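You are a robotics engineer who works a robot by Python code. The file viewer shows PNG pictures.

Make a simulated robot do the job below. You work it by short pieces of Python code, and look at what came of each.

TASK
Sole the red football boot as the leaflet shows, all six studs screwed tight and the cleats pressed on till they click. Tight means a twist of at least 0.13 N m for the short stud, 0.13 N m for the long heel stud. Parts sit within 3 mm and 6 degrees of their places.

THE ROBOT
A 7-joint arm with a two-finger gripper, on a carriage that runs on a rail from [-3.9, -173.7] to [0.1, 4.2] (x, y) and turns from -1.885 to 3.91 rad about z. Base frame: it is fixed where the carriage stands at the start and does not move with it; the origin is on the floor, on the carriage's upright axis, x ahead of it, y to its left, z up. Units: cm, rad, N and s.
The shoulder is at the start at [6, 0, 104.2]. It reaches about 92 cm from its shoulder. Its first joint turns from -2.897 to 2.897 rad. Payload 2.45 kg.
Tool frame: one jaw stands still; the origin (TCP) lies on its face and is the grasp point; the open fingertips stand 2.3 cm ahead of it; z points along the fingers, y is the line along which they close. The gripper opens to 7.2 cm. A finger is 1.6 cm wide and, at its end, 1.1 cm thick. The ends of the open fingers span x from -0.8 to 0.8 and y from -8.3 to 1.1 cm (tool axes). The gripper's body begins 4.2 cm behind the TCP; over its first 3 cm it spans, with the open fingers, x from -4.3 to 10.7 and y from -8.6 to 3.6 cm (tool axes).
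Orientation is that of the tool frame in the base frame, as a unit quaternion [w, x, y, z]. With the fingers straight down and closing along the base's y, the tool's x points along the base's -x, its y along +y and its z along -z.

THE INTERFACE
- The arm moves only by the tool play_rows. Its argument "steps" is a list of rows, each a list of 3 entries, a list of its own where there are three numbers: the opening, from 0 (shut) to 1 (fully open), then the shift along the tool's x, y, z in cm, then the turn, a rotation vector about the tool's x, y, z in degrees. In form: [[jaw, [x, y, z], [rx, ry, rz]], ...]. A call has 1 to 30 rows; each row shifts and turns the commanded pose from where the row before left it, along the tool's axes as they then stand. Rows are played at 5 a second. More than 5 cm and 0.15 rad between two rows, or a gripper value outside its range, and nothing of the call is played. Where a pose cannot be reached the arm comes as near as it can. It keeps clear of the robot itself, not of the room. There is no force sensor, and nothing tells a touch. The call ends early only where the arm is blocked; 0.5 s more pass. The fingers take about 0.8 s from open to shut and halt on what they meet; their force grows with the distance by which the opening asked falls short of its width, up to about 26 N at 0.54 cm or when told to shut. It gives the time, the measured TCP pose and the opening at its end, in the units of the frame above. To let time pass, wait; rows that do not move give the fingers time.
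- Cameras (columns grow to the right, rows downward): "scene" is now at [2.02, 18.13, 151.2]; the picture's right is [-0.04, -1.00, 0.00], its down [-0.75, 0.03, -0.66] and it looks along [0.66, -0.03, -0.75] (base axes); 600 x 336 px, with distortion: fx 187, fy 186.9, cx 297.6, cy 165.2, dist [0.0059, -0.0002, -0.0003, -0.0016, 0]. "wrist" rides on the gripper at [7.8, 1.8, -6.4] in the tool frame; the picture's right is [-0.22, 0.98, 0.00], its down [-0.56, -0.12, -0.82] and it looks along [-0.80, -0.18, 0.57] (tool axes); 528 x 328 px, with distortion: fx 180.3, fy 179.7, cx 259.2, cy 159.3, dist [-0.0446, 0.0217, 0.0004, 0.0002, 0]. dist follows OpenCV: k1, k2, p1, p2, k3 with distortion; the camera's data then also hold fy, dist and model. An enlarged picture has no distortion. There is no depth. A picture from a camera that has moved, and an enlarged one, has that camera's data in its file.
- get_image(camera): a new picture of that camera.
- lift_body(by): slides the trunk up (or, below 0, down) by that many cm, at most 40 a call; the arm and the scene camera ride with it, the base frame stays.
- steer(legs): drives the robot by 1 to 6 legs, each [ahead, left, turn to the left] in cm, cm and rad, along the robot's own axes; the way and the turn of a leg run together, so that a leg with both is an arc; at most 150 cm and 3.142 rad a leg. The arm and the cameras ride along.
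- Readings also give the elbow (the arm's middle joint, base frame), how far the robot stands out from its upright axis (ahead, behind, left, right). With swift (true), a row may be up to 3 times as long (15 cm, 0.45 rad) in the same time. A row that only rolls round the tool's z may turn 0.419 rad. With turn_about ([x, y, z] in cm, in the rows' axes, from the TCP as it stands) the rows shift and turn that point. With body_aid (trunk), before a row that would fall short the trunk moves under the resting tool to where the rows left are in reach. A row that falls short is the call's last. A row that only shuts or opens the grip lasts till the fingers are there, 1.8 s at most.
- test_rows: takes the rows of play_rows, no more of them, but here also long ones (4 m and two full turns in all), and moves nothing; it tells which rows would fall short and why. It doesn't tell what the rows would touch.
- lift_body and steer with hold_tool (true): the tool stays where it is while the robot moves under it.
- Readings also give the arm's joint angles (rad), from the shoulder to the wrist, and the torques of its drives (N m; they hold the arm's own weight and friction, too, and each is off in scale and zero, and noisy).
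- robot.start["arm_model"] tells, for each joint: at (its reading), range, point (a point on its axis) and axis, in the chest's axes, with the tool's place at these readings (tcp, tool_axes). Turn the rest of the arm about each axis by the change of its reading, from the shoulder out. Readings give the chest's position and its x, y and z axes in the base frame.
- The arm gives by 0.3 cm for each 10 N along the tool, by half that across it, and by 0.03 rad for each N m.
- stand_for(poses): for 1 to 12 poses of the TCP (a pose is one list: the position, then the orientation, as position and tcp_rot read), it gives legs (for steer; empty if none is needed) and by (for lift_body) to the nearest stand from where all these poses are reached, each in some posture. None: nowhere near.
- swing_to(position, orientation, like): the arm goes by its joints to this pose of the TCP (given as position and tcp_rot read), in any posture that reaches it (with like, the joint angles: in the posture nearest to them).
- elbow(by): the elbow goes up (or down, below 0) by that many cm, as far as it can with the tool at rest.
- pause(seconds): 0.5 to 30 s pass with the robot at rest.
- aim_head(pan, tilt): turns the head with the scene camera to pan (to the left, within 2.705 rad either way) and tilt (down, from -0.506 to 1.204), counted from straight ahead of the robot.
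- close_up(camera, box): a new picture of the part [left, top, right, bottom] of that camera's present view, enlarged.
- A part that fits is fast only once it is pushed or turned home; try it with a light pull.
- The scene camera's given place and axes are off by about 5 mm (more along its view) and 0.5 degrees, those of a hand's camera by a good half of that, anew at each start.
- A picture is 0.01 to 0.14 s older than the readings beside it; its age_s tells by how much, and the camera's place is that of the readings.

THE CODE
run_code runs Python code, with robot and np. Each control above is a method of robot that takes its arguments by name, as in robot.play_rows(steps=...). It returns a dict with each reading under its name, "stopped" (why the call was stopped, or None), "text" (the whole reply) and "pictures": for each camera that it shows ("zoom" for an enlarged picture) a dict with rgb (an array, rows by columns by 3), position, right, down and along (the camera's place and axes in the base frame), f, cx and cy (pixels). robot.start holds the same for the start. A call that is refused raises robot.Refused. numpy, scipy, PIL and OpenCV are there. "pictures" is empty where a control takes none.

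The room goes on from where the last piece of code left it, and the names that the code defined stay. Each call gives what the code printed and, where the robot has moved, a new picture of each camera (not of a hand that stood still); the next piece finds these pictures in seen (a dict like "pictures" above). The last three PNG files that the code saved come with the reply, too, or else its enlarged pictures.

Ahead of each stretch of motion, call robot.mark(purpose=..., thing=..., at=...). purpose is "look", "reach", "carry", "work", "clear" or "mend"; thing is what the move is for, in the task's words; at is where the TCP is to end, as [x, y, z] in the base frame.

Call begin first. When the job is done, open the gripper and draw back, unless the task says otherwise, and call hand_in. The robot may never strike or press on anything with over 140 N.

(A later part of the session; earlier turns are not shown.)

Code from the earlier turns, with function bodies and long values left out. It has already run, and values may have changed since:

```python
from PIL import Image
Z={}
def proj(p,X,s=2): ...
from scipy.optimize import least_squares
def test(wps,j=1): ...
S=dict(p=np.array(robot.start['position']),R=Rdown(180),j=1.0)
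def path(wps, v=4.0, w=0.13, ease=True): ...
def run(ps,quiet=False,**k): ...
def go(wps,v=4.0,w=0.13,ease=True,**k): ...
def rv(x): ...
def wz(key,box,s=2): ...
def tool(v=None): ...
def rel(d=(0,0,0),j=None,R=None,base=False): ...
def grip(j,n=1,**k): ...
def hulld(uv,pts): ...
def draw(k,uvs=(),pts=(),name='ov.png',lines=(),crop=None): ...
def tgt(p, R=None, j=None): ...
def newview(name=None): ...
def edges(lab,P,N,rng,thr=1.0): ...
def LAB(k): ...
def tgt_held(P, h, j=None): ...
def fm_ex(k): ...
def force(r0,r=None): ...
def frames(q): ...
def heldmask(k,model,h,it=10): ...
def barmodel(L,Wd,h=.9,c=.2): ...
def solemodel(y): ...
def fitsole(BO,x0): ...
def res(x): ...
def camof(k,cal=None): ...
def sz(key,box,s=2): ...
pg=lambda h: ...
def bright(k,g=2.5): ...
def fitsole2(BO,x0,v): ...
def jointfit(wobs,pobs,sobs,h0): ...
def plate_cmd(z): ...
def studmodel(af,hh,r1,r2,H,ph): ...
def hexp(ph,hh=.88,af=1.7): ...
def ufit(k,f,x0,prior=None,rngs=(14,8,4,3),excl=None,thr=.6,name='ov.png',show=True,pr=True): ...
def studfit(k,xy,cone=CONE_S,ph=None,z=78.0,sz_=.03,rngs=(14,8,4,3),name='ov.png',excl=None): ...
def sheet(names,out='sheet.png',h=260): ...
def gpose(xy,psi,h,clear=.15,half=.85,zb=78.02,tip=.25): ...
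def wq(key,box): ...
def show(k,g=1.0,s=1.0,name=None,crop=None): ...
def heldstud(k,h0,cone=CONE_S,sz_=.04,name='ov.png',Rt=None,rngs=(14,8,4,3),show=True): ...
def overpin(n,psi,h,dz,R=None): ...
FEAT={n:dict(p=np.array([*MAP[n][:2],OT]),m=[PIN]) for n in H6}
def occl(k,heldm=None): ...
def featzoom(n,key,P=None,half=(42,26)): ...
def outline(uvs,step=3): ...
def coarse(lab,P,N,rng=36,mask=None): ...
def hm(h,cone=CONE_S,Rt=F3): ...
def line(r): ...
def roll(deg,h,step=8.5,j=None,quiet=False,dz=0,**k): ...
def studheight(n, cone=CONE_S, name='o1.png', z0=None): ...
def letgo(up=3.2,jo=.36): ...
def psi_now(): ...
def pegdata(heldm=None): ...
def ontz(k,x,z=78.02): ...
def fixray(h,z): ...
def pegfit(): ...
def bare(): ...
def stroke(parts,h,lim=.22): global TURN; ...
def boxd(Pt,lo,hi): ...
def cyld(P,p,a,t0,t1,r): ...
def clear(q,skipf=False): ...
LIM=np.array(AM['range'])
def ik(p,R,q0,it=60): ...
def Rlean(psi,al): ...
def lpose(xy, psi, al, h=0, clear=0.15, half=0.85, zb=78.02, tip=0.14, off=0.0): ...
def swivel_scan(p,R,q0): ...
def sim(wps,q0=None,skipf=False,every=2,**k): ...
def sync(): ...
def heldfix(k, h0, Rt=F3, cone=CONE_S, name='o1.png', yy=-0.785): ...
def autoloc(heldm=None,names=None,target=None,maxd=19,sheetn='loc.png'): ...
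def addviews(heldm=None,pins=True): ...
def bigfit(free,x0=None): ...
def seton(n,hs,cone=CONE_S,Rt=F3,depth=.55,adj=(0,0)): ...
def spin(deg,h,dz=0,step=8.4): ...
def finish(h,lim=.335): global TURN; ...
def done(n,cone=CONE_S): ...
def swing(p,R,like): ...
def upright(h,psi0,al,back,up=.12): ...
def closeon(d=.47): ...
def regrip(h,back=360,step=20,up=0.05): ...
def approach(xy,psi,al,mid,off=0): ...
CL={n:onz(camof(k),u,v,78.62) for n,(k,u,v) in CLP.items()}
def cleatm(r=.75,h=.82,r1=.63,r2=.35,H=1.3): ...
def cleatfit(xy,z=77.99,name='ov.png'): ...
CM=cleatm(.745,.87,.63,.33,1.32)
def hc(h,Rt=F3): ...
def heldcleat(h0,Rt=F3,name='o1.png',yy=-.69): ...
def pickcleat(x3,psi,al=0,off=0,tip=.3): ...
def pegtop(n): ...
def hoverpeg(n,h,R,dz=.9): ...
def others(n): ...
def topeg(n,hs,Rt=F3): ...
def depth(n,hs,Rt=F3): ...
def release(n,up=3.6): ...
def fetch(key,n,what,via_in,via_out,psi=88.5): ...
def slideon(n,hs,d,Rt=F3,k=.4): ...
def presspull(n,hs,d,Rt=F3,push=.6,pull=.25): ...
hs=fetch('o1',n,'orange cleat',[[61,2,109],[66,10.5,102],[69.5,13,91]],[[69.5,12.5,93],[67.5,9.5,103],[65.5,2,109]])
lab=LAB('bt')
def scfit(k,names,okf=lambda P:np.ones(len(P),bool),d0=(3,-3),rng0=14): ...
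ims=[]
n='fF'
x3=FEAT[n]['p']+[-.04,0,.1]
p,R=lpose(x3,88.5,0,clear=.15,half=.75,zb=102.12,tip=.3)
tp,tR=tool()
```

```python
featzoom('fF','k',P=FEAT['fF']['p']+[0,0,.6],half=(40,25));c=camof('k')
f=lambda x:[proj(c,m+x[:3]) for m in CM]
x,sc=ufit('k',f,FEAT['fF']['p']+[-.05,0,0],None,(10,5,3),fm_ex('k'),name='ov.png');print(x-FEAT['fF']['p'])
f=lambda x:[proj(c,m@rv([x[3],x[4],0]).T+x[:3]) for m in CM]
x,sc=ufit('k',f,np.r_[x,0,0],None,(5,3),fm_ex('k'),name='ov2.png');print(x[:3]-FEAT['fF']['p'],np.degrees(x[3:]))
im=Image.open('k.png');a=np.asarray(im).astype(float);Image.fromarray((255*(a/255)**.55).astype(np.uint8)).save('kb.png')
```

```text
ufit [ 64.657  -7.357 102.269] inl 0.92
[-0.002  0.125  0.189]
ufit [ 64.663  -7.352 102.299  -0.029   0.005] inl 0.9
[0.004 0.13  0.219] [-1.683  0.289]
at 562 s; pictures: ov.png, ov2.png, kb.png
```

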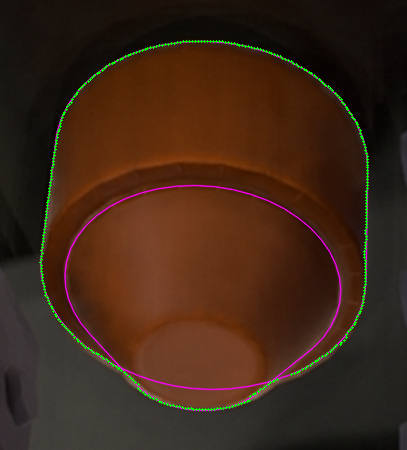

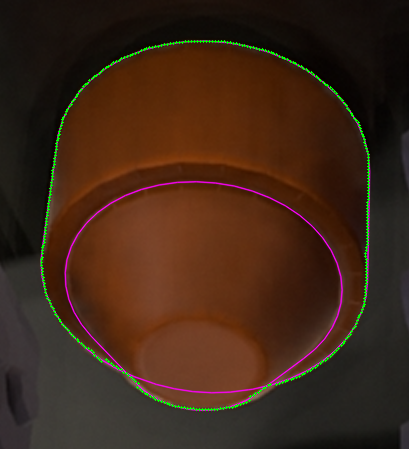

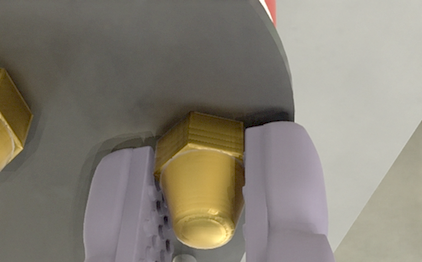

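```python
x3=FEAT[n]['p']+[-.045,.03,.1]
go([rel((-.2,0,0),j=.27,base=True)],v=.3,ease=False,quiet=True);grip(0,quiet=True);line(S['r']);r0=S['r']
newview();autoloc(hc(hs),names=others(n));tp,tR=tool();h0=tR.T@(x3-tp);print(h0);hs=heldcleat(h0);print('cleat-seat',tp+tR@hs-FEAT[n]['p'])
go([rel((0,0,.3),base=True)],v=.15,ease=False,quiet=True);print(force(r0));d=depth(n,hs)
```

```text
t 563.9 err [-0.01  0.09  0.07] z 104.76 lag [ 0.2 -0.  -0. ] w 1.33 q7 0.803 tq [-1.5, -24.42, -1.22, -7.38, -0.02, -0.19, 0.05]
w132 tool [ 65.381  -7.585 104.805] -cmd [-0.024 -0.021  0.115] rot-cmd [-0.051  0.169  0.02 ]
autoloc [0.024 0.072 0.015] {'TN': [0.02, 0.01], 'TF': [-0.01, 0.0], 'MN': [-0.0, -0.02], 'MF': [-0.0, -0.01], 'fN': [-0.01, 0.0]}
[ 0.042 -0.784  2.643]
ufit [ 0.181 -0.594  2.473] inl 0.77
held [ 0.011 -0.644  2.657] 0.26
cleat-seat [ 0.094 -0.005  0.085]
[-0.824  0.231 -0.235]
w133 tool [ 65.379  -7.604 105.045] -cmd [-0.026 -0.04   0.056] rot-cmd [-0.034  0.164 -0.001]
autoloc [0.028 0.096 0.007] {'TN': [0.01, 0.0], 'TF': [-0.01, 0.0], 'MN': [-0.01, -0.03], 'MF': [-0.0, -0.01], 'fN': [-0.0, 0.01]}
cleat-seat [0.097 0.    0.317]
at 565 s; pictures: scene, wrist, o1.png, loc.png
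```

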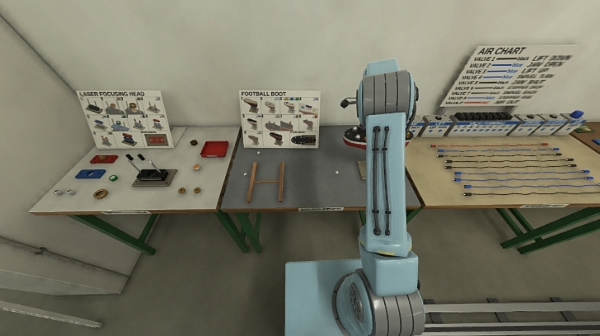

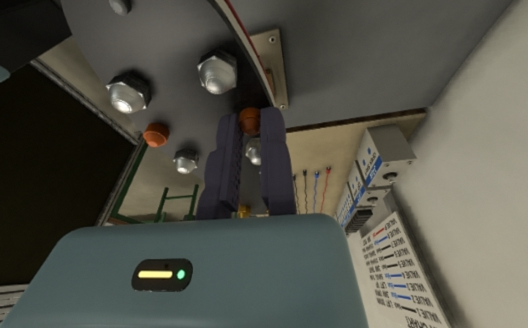

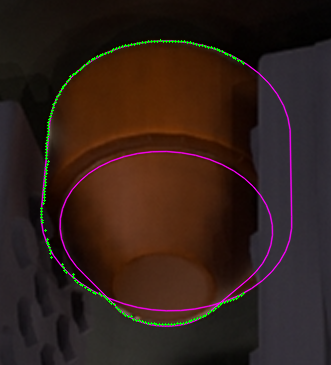

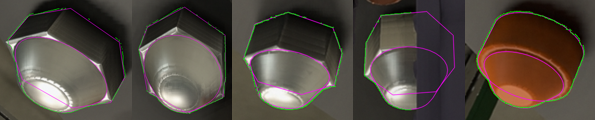

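```python
go([rel((-.03,0,.45),base=True)],v=.3,ease=False,quiet=True);print(force(r0))
newview();hs2=heldcleat(hs);print(hs,hs2)
print(autoloc(hc(hs2),names=list(FEAT),target=n));tp,tR=tool();d=tp+tR@hs2-pegtop(n);print(d)
```

```text
[1.785 0.063 0.854]
w134 tool [ 65.363  -7.714 105.573] -cmd [-0.012 -0.151  0.133] rot-cmd [-0.053  0.084 -0.055]
ufit [ 0.128 -0.607  2.546] inl 0.71
held [-0.006 -0.646  2.691] 0.2
[ 0.011 -0.644  2.657] [-0.006 -0.646  2.691]
autoloc [ 0.015  0.09  -0.009] {'TN': [0.01, -0.01], 'TF': [-0.0, 0.01], 'MN': [-0.02, -0.02], 'fN': [-0.01, 0.0]}
{'TN': array([ 58.798,  -4.065, 102.08 ]), 'TF': array([ 64.006,  -4.172, 102.08 ]), 'MN': array([ 58.106, -10.588, 102.08 ]), 'fN': array([ 57.818,  -7.305, 102.08 ])}
[ 0.07  -0.133  0.294]
at 565 s; pictures: scene, wrist, o1.png, loc.png
```

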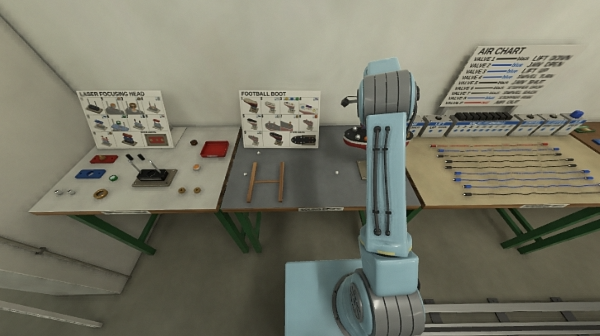

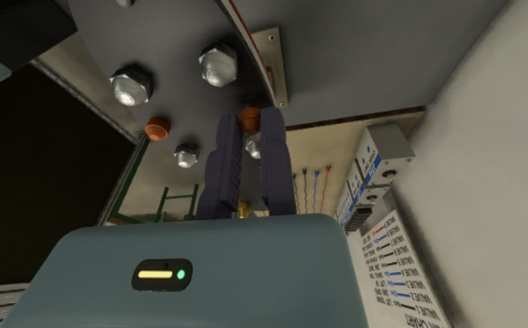

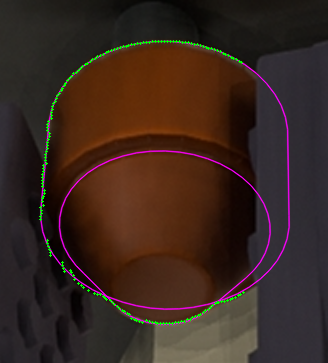

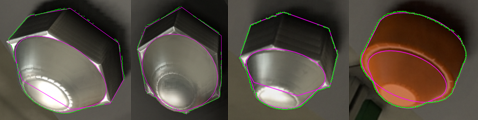

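```python
hs=(hs+hs2)/2;d=tp+tR@hs-pegtop(n);r0=S['r']
robot.mark(purpose='work',thing='orange cleat',at=list(tgt_held(FEAT[n]['p'],hs)[0]))
c=np.array([d[0]*.3,d[1]*.3,0])
go([tgt_held(pegtop(n)+c+[0,0,.08],hs),tgt_held(pegtop(n)+c+[0,0,-.33],hs)],v=.2,ease=False,quiet=True)
print(force(r0));d=depth(n,hs)
```

```text
[-0.059 -0.199  0.201]
w135 tool [ 65.263  -7.555 104.799] -cmd [-0.063 -0.078 -0.   ] rot-cmd [-0.01   0.083  0.044]
autoloc [0.058 0.074 0.031] {'TN': [0.02, 0.01], 'TF': [-0.01, -0.0], 'MN': [0.0, -0.01], 'MF': [-0.01, -0.0], 'fN': [-0.01, 0.0]}
cleat-seat [0.013 0.02  0.077]
at 566 s; pictures: scene, wrist, loc.png
```

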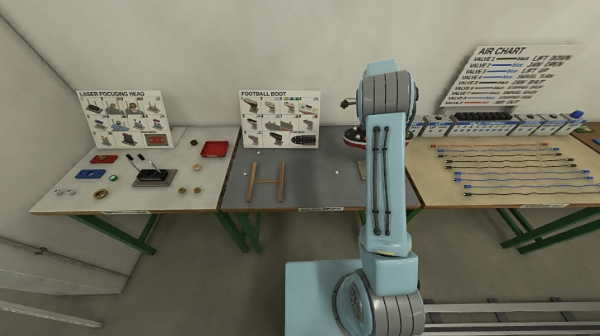

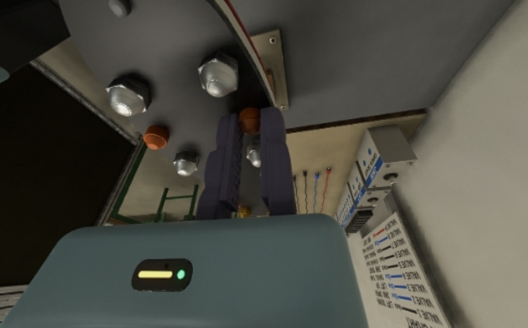

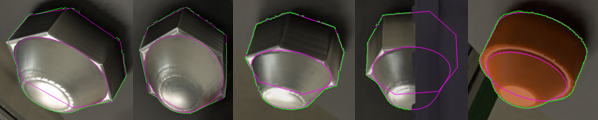

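```python
r0=S['r'];z0=S['p'][2]
go([rel((0,0,-1.05),base=True)],v=.22,ease=False,quiet=True);F=force(r0);print('press',F);d=depth(n,hs);h2=heldcleat(hs);print(h2-hs)
```

```text
press [-0.168 -1.288 18.394]
w136 tool [ 65.325  -7.592 104.634] -cmd [-0.    -0.116  0.885] rot-cmd [-0.198 -0.254  0.11 ]
autoloc [-0.022  0.095  0.073] {'TN': [0.02, 0.0], 'TF': [-0.01, -0.0], 'MN': [-0.0, -0.02], 'MF': [-0.0, -0.01], 'fN': [-0.0, 0.01]}
cleat-seat [ 0.011 -0.006 -0.05 ]
ufit [ 0.169 -0.59   2.486] inl 0.76
held [-0.013 -0.643  2.683] 0.27
[-0.015  0.002  0.009]
at 568 s; pictures: scene, wrist, loc.png, o1.png
```

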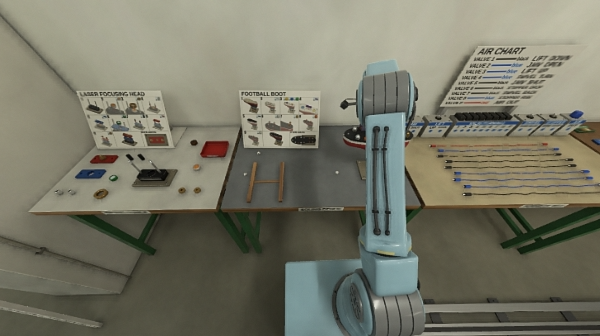

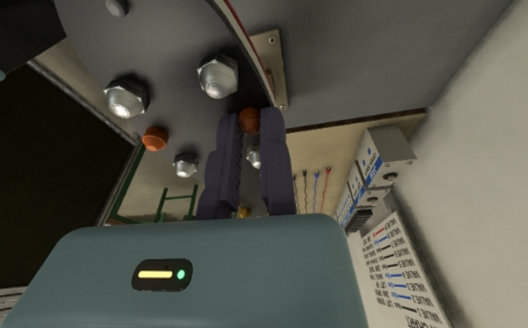

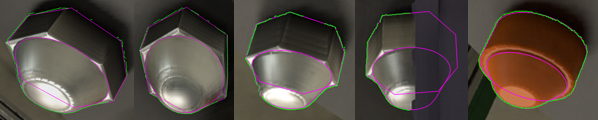

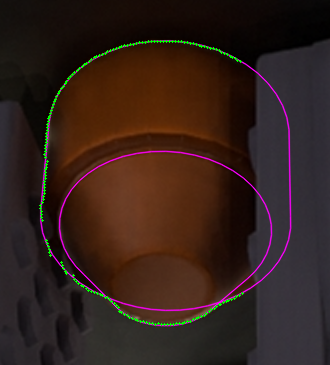

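```python
go([rel((0,0,z0+.08-S['p'][2]),base=True)],v=.3,ease=False,quiet=True);print('pull',force(r0));d=depth(n,hs);h2=heldcleat(hs);print(h2-hs)
```

```text
pull [ 1.068 -4.066 -5.316]
w137 tool [ 65.289  -7.562 104.745] -cmd [-0.036 -0.086 -0.135] rot-cmd [-0.227  0.097  0.043]
autoloc [ 0.04   0.065 -0.042] {'TN': [0.01, 0.01], 'TF': [-0.01, -0.0], 'MN': [0.0, -0.02], 'MF': [0.0, -0.01], 'fN': [0.0, 0.01]}
cleat-seat [ 0.02  -0.007 -0.05 ]
ufit [ 0.168 -0.59   2.487] inl 0.76
held [-0.013 -0.643  2.683] 0.27
[-0.015  0.002  0.009]
at 569 s; pictures: scene, wrist, loc.png, o1.png
```

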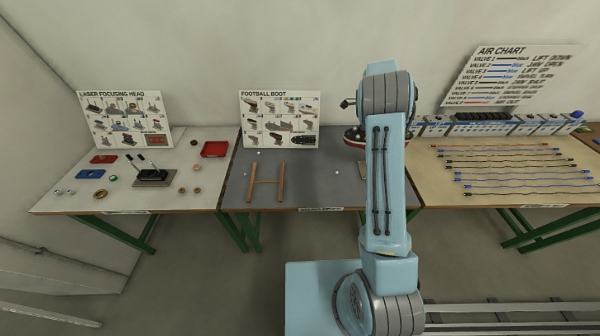

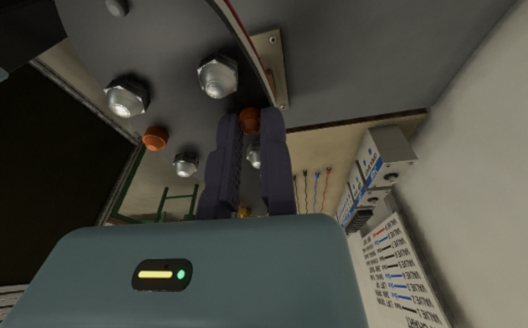

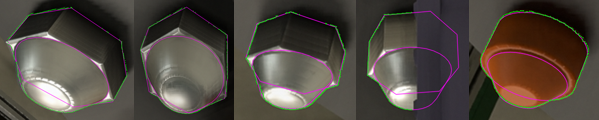

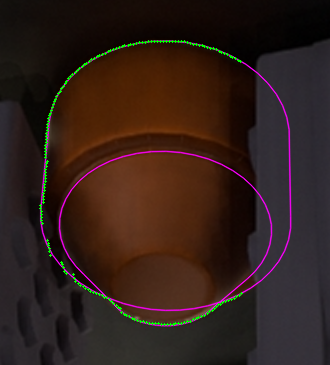

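```python
def release(n,up=3.6,ease=.2,u=np.array([0,0,1.])):
    FEAT[n]=dict(p=FEAT[n]['p'],m=CM);a=S['p']-[0,0,ease]
    run([(a,S['R'],0),(a,S['R'],0),(a,S['R'],.31)],quiet=True)
    a=S['p']+S['R']@[0,.3,0];go([(a+[0,0,.5],S['R'],.32),(a+u*up,S['R'],.38)],v=1.8,quiet=True);newview();sync()
def proud(names):
    ims=[]
    for m_ in names:
        k='L'+m_
        if k not in Z or Z[k]['view']!=S['view']: continue
        c=camof(k);f=lambda x:[proj(c,m+x[:3]) for m in CM]
        x,sc=ufit(k,f,FEAT[m_]['p'].copy(),None,(10,5,3),fm_ex(k),name='_%s.png'%m_,pr=False);print(m_,x-FEAT[m_]['p'],round(sc,2));ims.append('_%s.png'%m_)
    if ims: sheet(ims,'cmp.png',h=250)
robot.mark(purpose='clear',thing='orange cleat',at=list(S['p']+[0.3,0,3.4]))
release(n);autoloc(names=list(FEAT));proud(['fF','fN'])
sz('bt',[340,118,384,143],s=2);o=scfit('bt',('t','TN','TF','fN','fF'),lambda P:P[:,0]<735)
```

```text
w138 tool [ 65.655  -7.485 108.528] -cmd [ 0.03  -0.001  0.248] rot-cmd [-0.377 -0.202  0.143]
autoloc [-0.036  0.043 -0.016] {'TN': [0.01, 0.0], 'TF': [0.0, 0.0], 'MN': [-0.0, -0.02], 'MF': [-0.01, -0.02], 'fN': [-0.0, 0.0], 'fF': [-0.0, 0.01]}
fF [0.043 0.135 0.199] 1.0
fN [0.108 0.085 0.132] 0.97
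t [ 2.6 -3.6]
TN [ 5.  -5.7]
TF [ 5.3 -5.1]
fN [ 2.7 -3.3]
fF [ 3.2 -2.7]
at 571 s; pictures: scene, wrist, loc.png, bt.png, cmp.png
```

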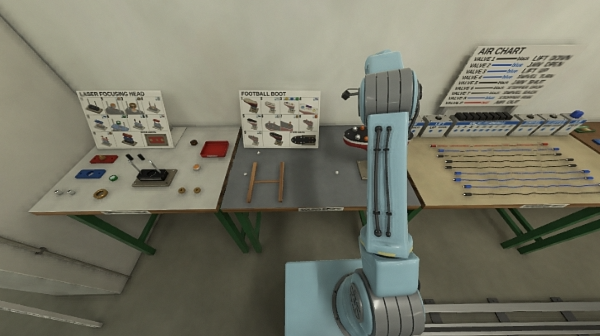

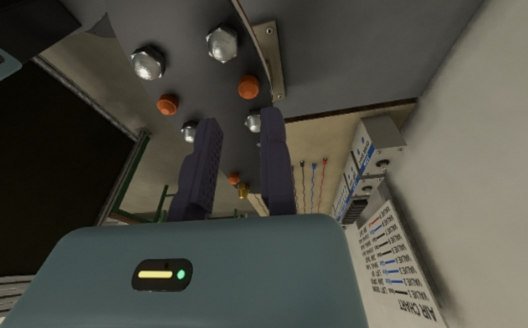

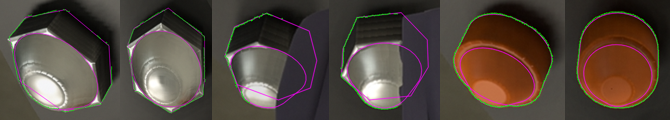

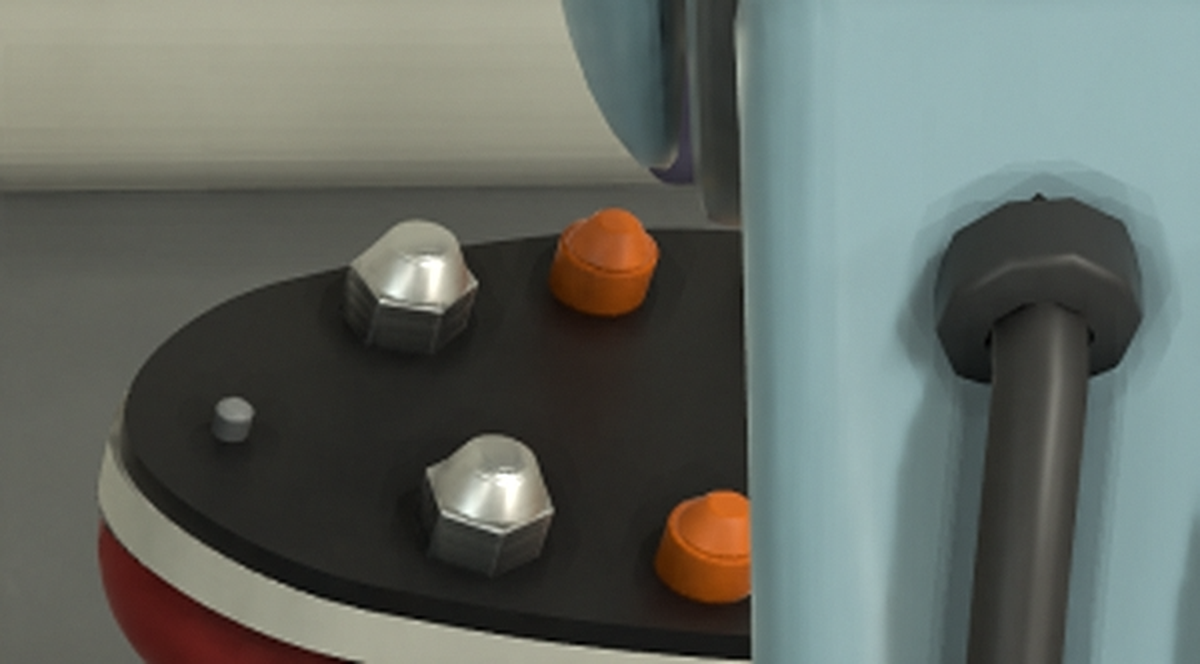

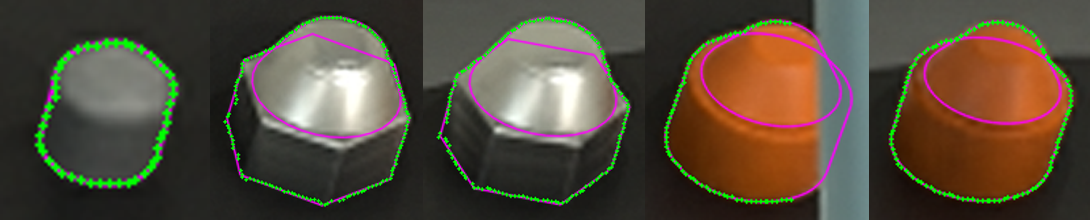

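```python
print(LIM)
q0=np.array([-0.6,1.3,-0.3,0.6,0.2,1.3,1.8])
for psi,sg in ((30,1),(45,1),(60,1),(75,1),(165,-1),(180,-1),(200,-1)):
    for al in (15,20,25,30):
        p,R=lpose(CL['wf'],psi,sg*al,clear=.12,half=.75,zb=77.99,tip=.25)
        qq=q0.copy();qq[6]=1.6-np.radians(psi-88.5)
        q,e=ik(p,R,qq,it=300);W=frames(q)[5][0];sh=frames(q)[1][0]
        print(psi,sg*al,round(e,2),'sw',round(np.linalg.norm(W-sh),1),clear(q,True),q.round(2))
```

```text
[[-2.862  2.862]
 [-1.466  2.059]
 [-2.566  2.566]
 [ 0.035  2.566]
 [-2.862  2.862]
 [-2.862  2.862]
 [-3.002  3.002]]
30 15 0.44 sw 73.3 {'boot': ('fb', 24.5), 'leaf': ('cam', 2.0), 'rack': ('motor', 4.5), 'table': ('motor', 5.6)} [-0.51  1.52 -0.23  0.3  -0.08  1.25  2.69]
30 20 0.0 sw 72.1 {'boot': ('fb', 26.3), 'leaf': ('cam', 2.7), 'rack': ('motor', 4.2), 'table': ('motor', 5.2)} [-0.57  1.42 -0.37  0.59  0.22  0.97  2.66]
30 25 0.0 sw 70.5 {'boot': ('fb', 26.6), 'leaf': ('cam', 3.7), 'rack': ('motor', 3.8), 'table': ('motor', 4.7)} [-0.58  1.34 -0.32  0.78  0.31  0.74  2.65]
30 30 0.0 sw 69.0 {'boot': ('fb', 26.3), 'leaf': ('cam', 4.8), 'rack': ('motor', 3.3), 'table': ('motor', 4.1)} [-0.57  1.29 -0.26  0.91  0.4   0.54  2.62]
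45 15 0.98 sw 73.3 {'boot': ('fb', 23.5), 'leaf': ('cam', 2.9), 'rack': ('hous', 4.5), 'table': ('motor', 5.6)} [-0.48  1.52 -0.18  0.3  -0.06  1.27  2.39]
45 20 0.0 sw 72.7 {'boot': ('fb', 24.4), 'leaf': ('cam', 3.0), 'rack': ('hous', 4.2), 'table': ('motor', 5.2)} [-0.52  1.45 -0.32  0.49  0.23  1.06  2.34]
45 25 0.0 sw 71.2 {'boot': ('fb', 24.3), 'leaf': ('cam', 3.9), 'rack': ('hous', 3.8), 'table': ('motor', 4.7)} [-0.52  1.37 -0.25  0.71  0.34  0.83  2.29]
45 30 0.0 sw 69.8 {'boot': ('fb', 23.5), 'leaf': ('cam', 4.8), 'rack': ('hous', 3.5), 'table': ('motor', 4.1)} [-0.49  1.31 -0.16  0.85  0.44  0.64  2.23]
60 15 1.89 sw 73.3 {'boot': ('fb', 22.8), 'leaf': ('cam', 4.7), 'rack': ('hous', 4.5), 'table': ('motor', 5.6)} [-0.47  1.52 -0.12  0.3  -0.07  1.31  2.09]
60 20 0.37 sw 73.3 {'boot': ('fb', 22.0), 'leaf': ('cam', 4.2), 'rack': ('hous', 4.2), 'table': ('motor', 5.2)} [-0.45  1.52 -0.15  0.32  0.06  1.22  2.06]
60 25 0.0 sw 72.4 {'boot': ('fb', 22.2), 'leaf': ('cam', 4.5), 'rack': ('hous', 3.9), 'table': ('motor', 4.7)} [-0.46  1.44 -0.22  0.54  0.32  1.02  1.98]
60 30 0.0 sw 71.3 {'boot': ('fb', 21.3), 'leaf': ('hous', 5.0), 'rack': ('hous', 3.5), 'table': ('motor', 4.1)} [-0.44  1.37 -0.12  0.7   0.42  0.84  1.9 ]
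75 15 3.08 sw 73.3 {'boot': ('fb', 22.3), 'leaf': ('hous', 6.7), 'rack': ('hous', 4.9), 'table': ('motor', 5.7)} [-0.45  1.52 -0.07  0.3  -0.09  1.37  1.79]
75 20 1.97 sw 73.3 {'boot': ('fb', 21.2), 'leaf': ('motor', 5.8), 'rack': ('hous', 4.8), 'table': ('motor', 5.2)} [-0.43  1.52 -0.06  0.3  -0.    1.31  1.76]
75 25 0.89 sw 73.3 {'boot': ('fb', 20.1), 'leaf': ('motor', 4.7), 'rack': ('hous', 4.7), 'table': ('motor', 4.7)} [-0.41  1.52 -0.07  0.33  0.12  1.24  1.72]
75 30 0.0 sw 73.3 {'boot': ('fb', 19.3), 'leaf': ('motor', 3.7), 'rack': ('hous', 4.6), 'table': ('motor', 4.1)} [-0.4   1.54 -0.16  0.32  0.33  1.21  1.64]
165 -15 2.77 sw 73.3 {'boot': ('fb', 28.6), 'leaf': ('motor', 7.5), 'rack': ('cam', 3.9), 'table': ('cam', 5.2)} [-0.6   1.53 -0.3   0.3  -0.24  1.34  0.44]
165 -20 1.52 sw 73.3 {'boot': ('fb', 29.3), 'leaf': ('motor', 7.1), 'rack': ('cam', 3.1), 'table': ('cam', 4.1)} [-0.62  1.54 -0.38  0.3  -0.22  1.27  0.5 ]
165 -25 0.31 sw 73.2 {'boot': ('fb', 28.6), 'leaf': ('motor', 6.9), 'rack': ('cam', 2.6), 'table': ('cam', 3.1)} [-0.6   1.64 -0.52  0.08 -0.2   1.36  0.53]
165 -30 0.0 sw 72.7 {'boot': ('fb', 33.3), 'leaf': ('motor', 7.2), 'rack': ('cam', 2.2), 'table': ('cam', 2.0)} [-0.73  1.51 -0.66  0.49  0.    1.02  0.62]
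180 -15 1.62 sw 73.3 {'boot': ('fb', 27.7), 'leaf': ('motor', 7.2), 'rack': ('cam', 3.4), 'table': ('cam', 5.2)} [-0.58  1.53 -0.29  0.3  -0.18  1.29  0.17]
180 -20 0.0 sw 73.4 {'boot': ('fb', 28.5), 'leaf': ('motor', 6.6), 'rack': ('cam', 2.4), 'table': ('cam', 4.2)} [-0.6   1.56 -0.54  0.25  0.03  1.24  0.19]
180 -25 0.0 sw 72.0 {'boot': ('fb', 31.5), 'leaf': ('motor', 7.2), 'rack': ('cam', 1.4), 'table': ('cam', 3.1)} [-0.69  1.44 -0.54  0.6   0.11  0.92  0.25]
180 -30 0.0 sw 70.8 {'boot': ('fb', 33.0), 'leaf': ('motor', 7.9), 'rack': ('cam', 0.4), 'table': ('cam', 2.0)} [-0.74  1.4  -0.57  0.75  0.17  0.73  0.32]
200 -15 0.6 sw 73.3 {'boot': ('fb', 26.3), 'leaf': ('hous', 5.4), 'rack': ('cam', 3.5), 'table': ('cam', 5.2)} [-0.55  1.52 -0.26  0.3  -0.11  1.26 -0.22]
200 -20 0.0 sw 72.3 {'boot': ('fb', 28.6), 'leaf': ('hous', 5.4), 'rack': ('cam', 2.5), 'table': ('cam', 4.2)} [-0.62  1.43 -0.42  0.57  0.17  0.99 -0.23]
200 -25 0.0 sw 70.7 {'boot': ('fb', 29.4), 'leaf': ('hous', 5.9), 'rack': ('cam', 1.5), 'table': ('cam', 3.1)} [-0.65  1.36 -0.4   0.76  0.26  0.75 -0.21]
200 -30 0.0 sw 69.2 {'boot': ('fb', 29.8), 'leaf': ('hous', 6.4), 'rack': ('cam', 0.5), 'table': ('cam', 2.0)} [-0.66  1.32 -0.38  0.89  0.34  0.55 -0.2 ]
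at 571 s; pictures: none, as the robot has not moved
```

```python
psi,al=105,-25
p,R=lpose(CL['wm'],psi,al,clear=.12,half=.75,zb=77.99,tip=.25);u=-R[:,2];uh=u*[1,1,0];uh/=np.linalg.norm(uh)
Rm=Rlean(97,-13)
wps=[([64.5,3,109.5],Rlean(92,-6),.38),([62,10,100],Rlean(100,-18),.38),(p+uh*6+[0,0,9],R,.38),(p+uh*2.4+[0,0,4],R,.38),(p+u*2.2,R,.38),(p,R,.3)]
def trace(wps,skipf=False,q0=None,**k):
    qq=np.array(S['r']['joint angles'] if q0 is None else q0)
    for pp,RR,j in path(wps,**k):
        qq,e=ik(pp,RR,qq);c=clear(qq,skipf);print(pp.round(1),round(e,2),*[(k,)+v for k,v in c.items() if v[1]<8],qq.round(2))
    return qq
q=trace(wps);print(test([(a,b) for a,b,c in wps]))
sz('bt2',[325,115,405,185])
```

```text
[ 65.5  -5.6 108.7] 0.0 ('boot', 'fing', 2.2) [-0.07  0.7  -0.43  1.23 -0.17  1.5   0.81]
[ 65.  -2. 109.] 0.0 ('boot', 'fing', 2.5) [-0.16  0.68 -0.44  1.27 -0.2   1.47  0.88]
[ 64.6   1.7 109.4] 0.0 ('boot', 'fing', 3.3) [-0.25  0.66 -0.45  1.29 -0.23  1.46  0.94]
[ 64.    4.4 107.6] 0.0 ('boot', 'fing', 3.9) [-0.33  0.66 -0.47  1.36 -0.24  1.37  1.01]
[ 63.2   6.6 104.7] 0.0 ('boot', 'fing', 4.2) [-0.4   0.67 -0.48  1.45 -0.25  1.24  1.1 ]
[ 62.5   8.7 101.7] 0.0 ('boot', 'fing', 6.2) [-0.48  0.7  -0.5   1.52 -0.27  1.14  1.18]
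[61.6  9.6 98.6] 0.0 ('boot', 'motor', 6.2) [-0.53  0.73 -0.51  1.59 -0.27  1.02  1.25]
[60.6  8.7 95.1] 0.0 ('boot', 'motor', 5.4) [-0.55  0.76 -0.52  1.67 -0.26  0.88  1.3 ]
[59.7  7.8 91.7] 0.0 ('boot', 'motor', 5.1) [-0.57  0.81 -0.54  1.74 -0.25  0.74  1.36]
[59.3  6.4 88.4] 0.0 ('boot', 'motor', 5.2) [-0.55  0.86 -0.54  1.78 -0.23  0.63  1.4 ]
[59.9  4.3 85.4] 0.0 ('boot', 'motor', 4.5) ('table', 'cam', 7.8) [-0.5   0.92 -0.52  1.77 -0.2   0.55  1.4 ]
[60.4  2.2 82.3] 0.0 ('boot', 'j6', 4.0) ('table', 'cam', 4.8) [-0.44  0.99 -0.5   1.75 -0.18  0.49  1.4 ]
[60.7  1.4 80.7] 0.0 ('boot', 'j6', 3.2) ('table', 'cam', 3.1) [-0.42  1.02 -0.49  1.74 -0.17  0.46  1.41]
every row is in reach
{'stopped': None, 'text': 'every row is in reach', 'every row is in reach': '', 'pictures': {}}
at 571 s; pictures: scene, wrist, bt2.png
```

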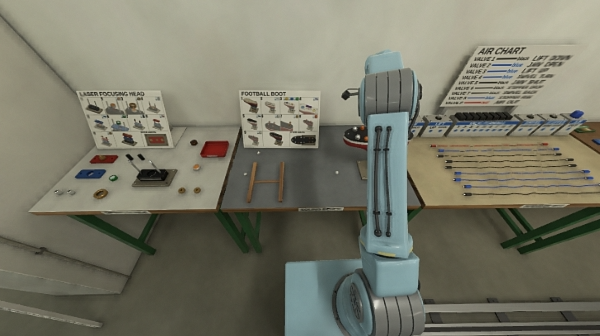

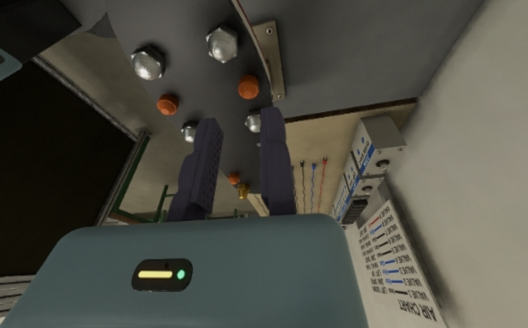

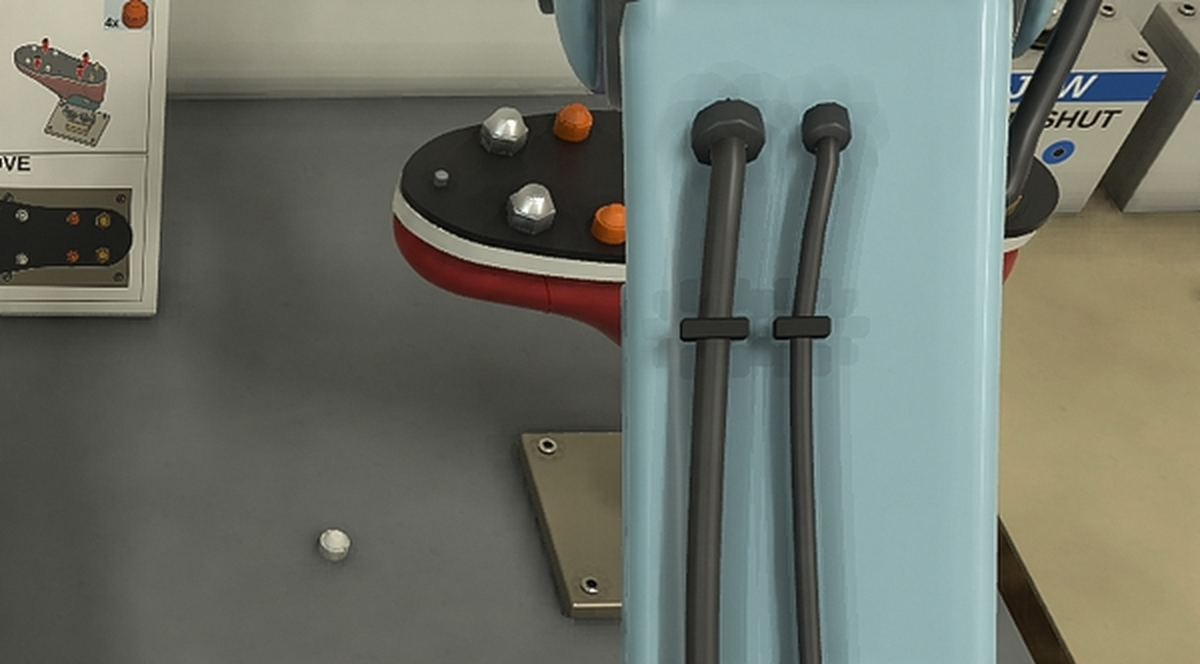

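```python
robot.mark(purpose='reach',thing='white cleat',at=list(p))
go(wps[:4],v=3.6);go([wps[4]],v=.7,ease=False,quiet=True)
newview();sync();x3=cleatfit(CL['wm'],name='_a.png')
sz('bt2',[300,100,420,190])
```

```text
t 574.2 pos [59.85, 3.89, 84.15] err [-0.18   0.122 -0.513] rerr [ 0.1    0.148 -0.127] w 2.67 stop None
  q [-0.48, 0.942, -0.504, 1.772, -0.201, 0.527, 1.412] tq [-1.67, -23.89, -3.23, -3.38, -0.4, 0.04, 0.01] chest [0.1, 4.04, 104.24]
w139 tool [60.252  2.222 82.278] -cmd [-0.158 -0.126 -0.378] rot-cmd [ 0.144  0.221 -0.198]
ufit [60.295  0.176 77.923] inl 0.77
cleat [60.285  0.309 77.99 ]
at 575 s; pictures: scene, wrist, _a.png, bt2.png
```

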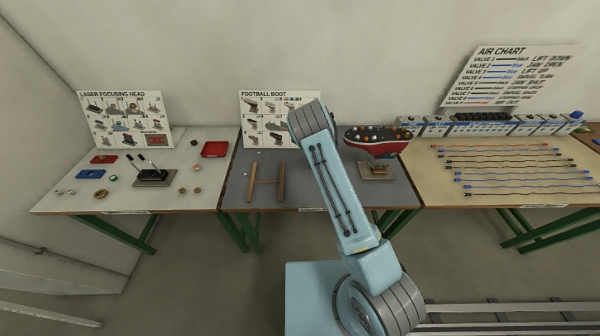

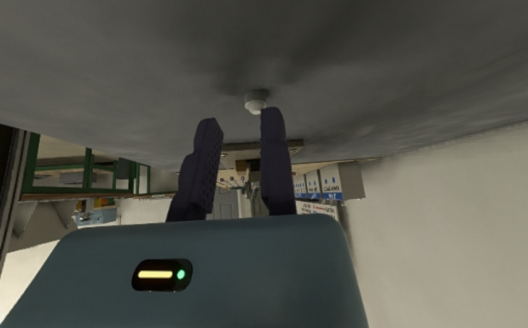

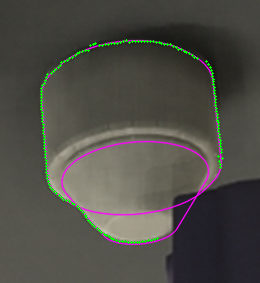

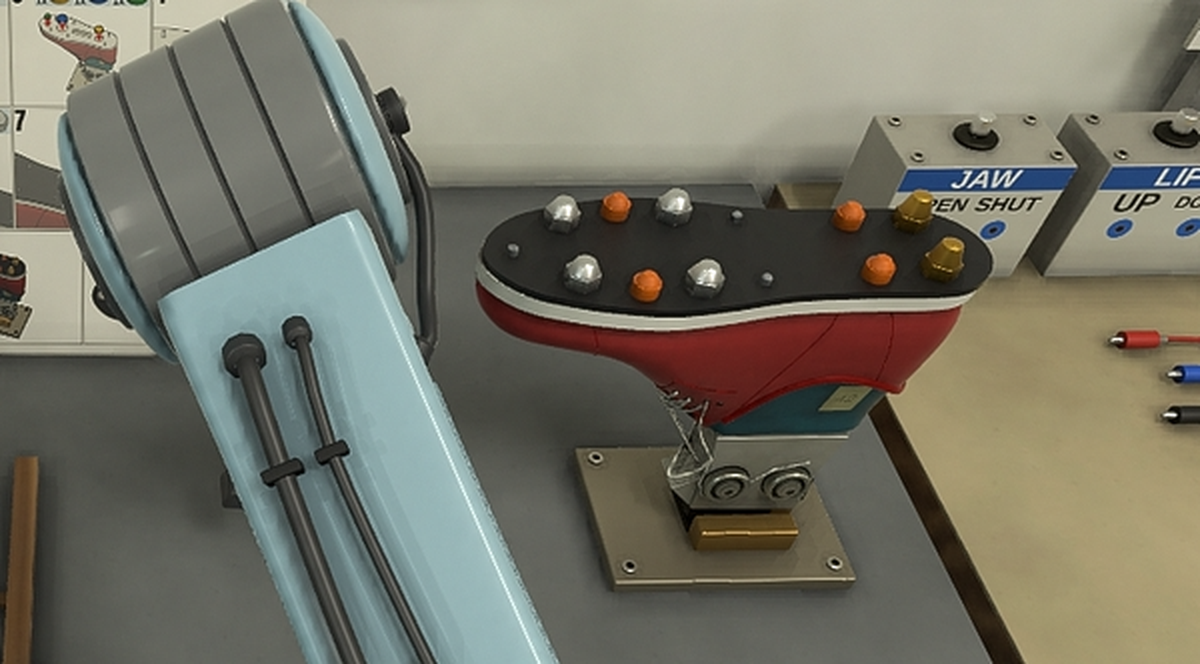

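```python
sz('bt',[340,118,384,143]);o=scfit('bt',('t','TN','TF','fN','fF','MN','MF'))
sz('bu',[368,118,412,143]);o=scfit('bu',('wN','wF','hN','hF','HN','HF'))
```

```text
t [1.3 1. ]
TN [ 3.4 -0.7]
TF [ 4.1 -0.6]
fN [1.6 0.9]
fF [1.6 1.7]
MN [ 1.4 -1.3]
MF [ 1.5 -0.2]
wN [2.7 1.9]
wF [2.5 0.6]
hN [0.6 1.2]
hF [1.1 1.6]
HN [ 0.3 -0.2]
HF [1.3 1. ]
at 575 s; pictures: bt.png, bu.png, cmp.png
```

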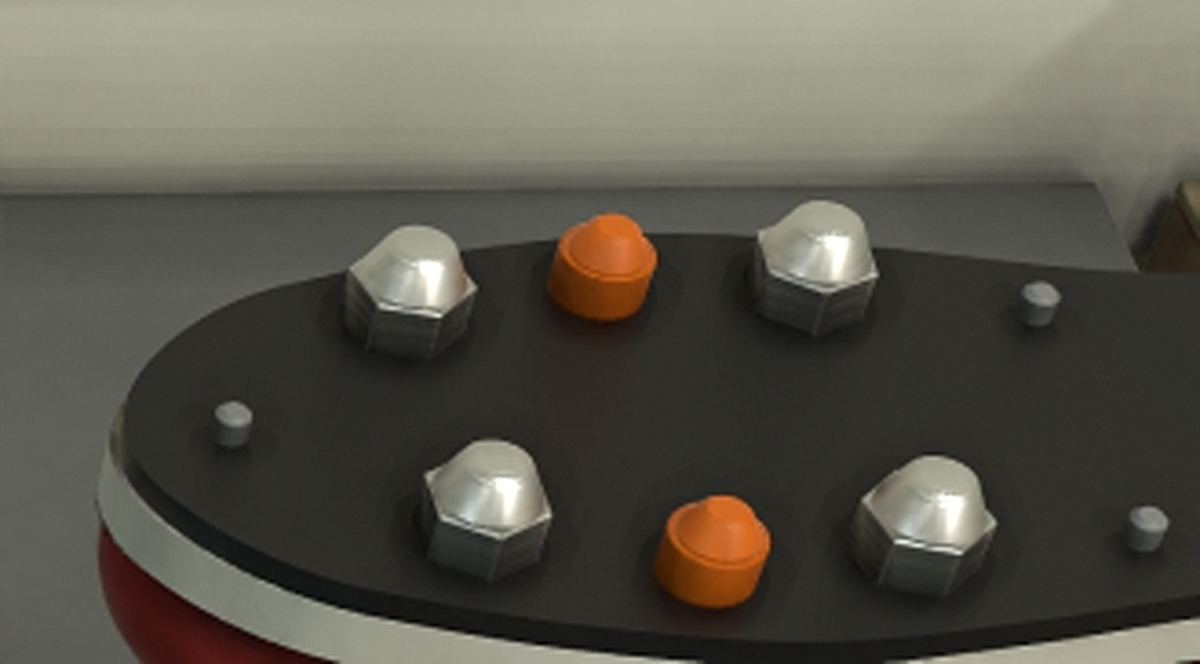

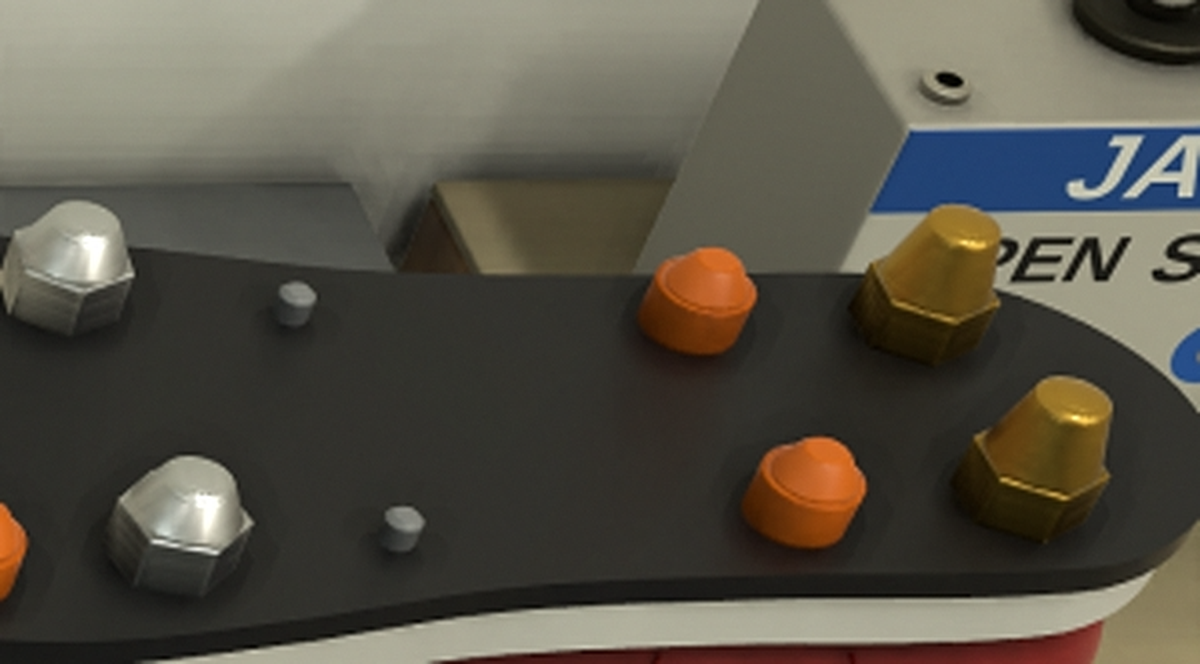

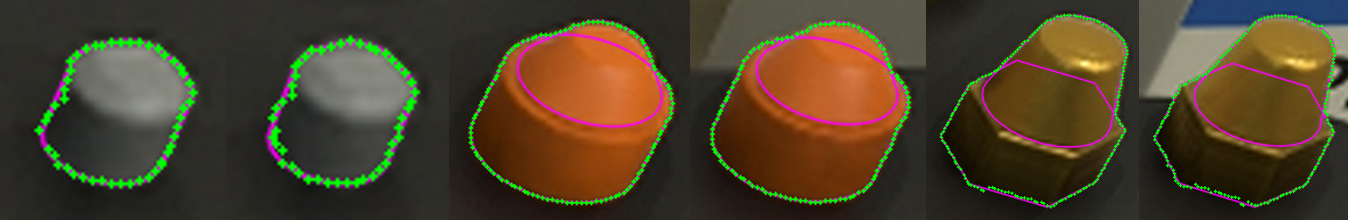

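```python
x3=np.array([60.29,0.22,77.99]);Rt=Rlean(0,al).T
pg,_=lpose(x3,psi,al,clear=.12,half=.75,zb=77.99,tip=.22,off=-.33);print(pg,clear(ik(pg,R,S['r']['joint angles'])[0]))
robot.mark(purpose='reach',thing='white cleat',at=list(pg))
go([tgt(pg+u*1.0+[0,0,.1],R=R,j=.33),tgt(pg+[0,0,.05],R=R,j=.3)],v=.5,ease=False)
newview();x4=cleatfit(x3,name='_a.png');tp,tR=tool();print(tp-pg,tR.T@(x4-tp),R.T@(x3-pg));wz('k2',[205,80,305,150])
```

```text
[60.964  1.065 80.633] {'boot': ('j6', 2.8), 'leaf': ('hous', 16.2), 'rack': ('cam', 12.5), 'table': ('cam', 3.1)}
t 577.1 pos [61.15, 1.14, 80.75] err [0.186 0.075 0.067] rerr [0.159 0.306 0.171] w 2.21 stop None
  q [-0.405, 1.021, -0.48, 1.726, -0.182, 0.464, 1.396] tq [-1.32, -24.69, -3.07, -3.25, -0.35, -0.04, 0.01] chest [0.11, 4.04, 104.24]
w140 tool [61.032  1.036 80.711] -cmd [ 0.067 -0.029  0.029] rot-cmd [0.135 0.294 0.18 ]
ufit [60.314  0.161 77.933] inl 0.67
cleat [60.311  0.301 77.99 ]
[ 0.067 -0.029  0.079] [ 0.671 -0.876  2.692] [ 0.535 -0.87   2.666]
at 577 s; pictures: scene, wrist, _a.png, k2.png
```

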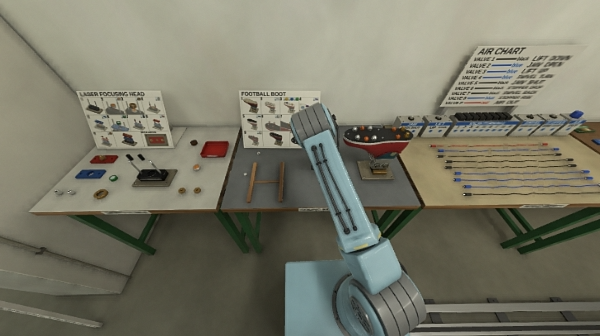

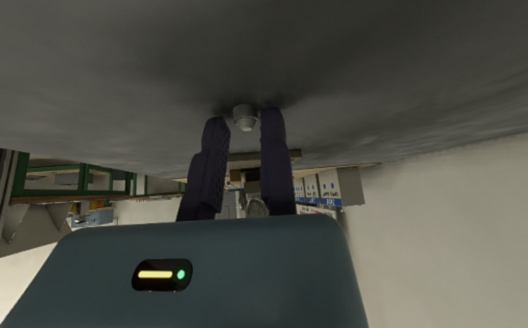

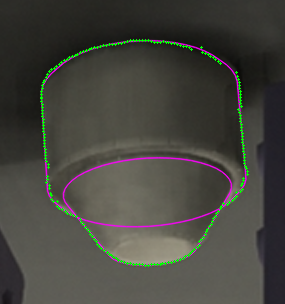

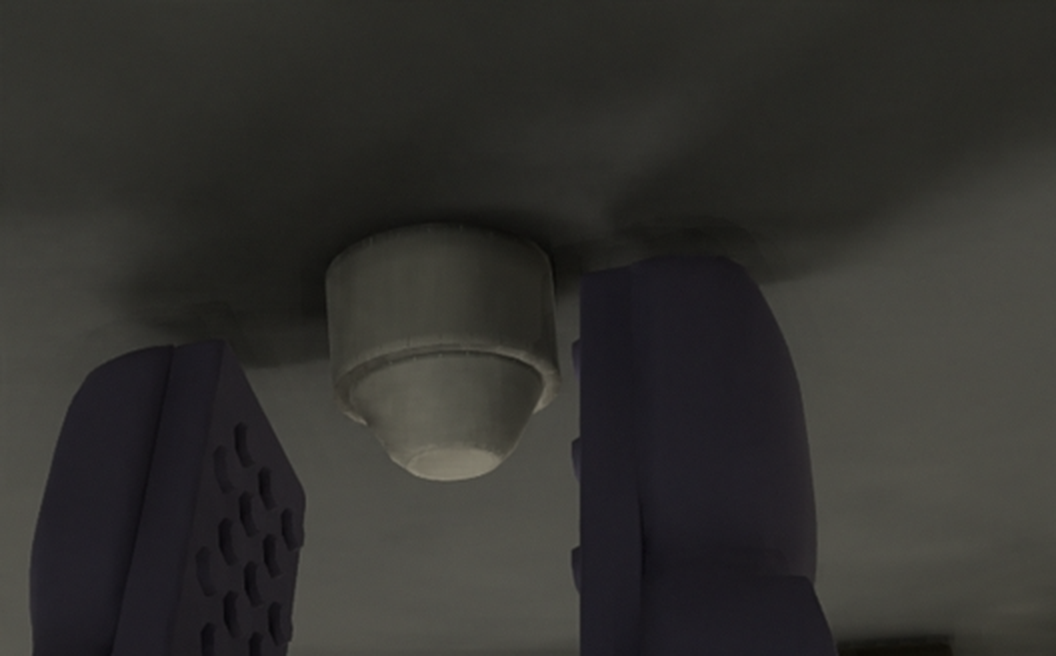

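```python
grip(0,quiet=True);line(S['r']);newview();sync();tp,tR=tool();h0=tR.T@(np.array([60.31,.25,77.99])-tp);print(h0)
hs=heldcleat(h0,Rt);wz('k2',[205,80,305,150])
```

```text
t 577.7 err [-0.01 -0.08  0.08] z 80.76 lag [ 0.2  0.2 -0.3] w 1.32 q7 1.395 tq [-1.01, -24.24, -2.92, -3.54, -0.35, -0.02, -0.01]
w141 tool [60.951  1.072 80.809] -cmd [-0.013  0.007  0.126] rot-cmd [0.145 0.257 0.231]
[ 0.616 -0.824  2.824]
ufit [ 0.619 -0.644  2.823] inl 0.72
held [ 0.571 -0.659  2.879] 0.08
at 578 s; pictures: scene, wrist, o1.png, k2.png
```

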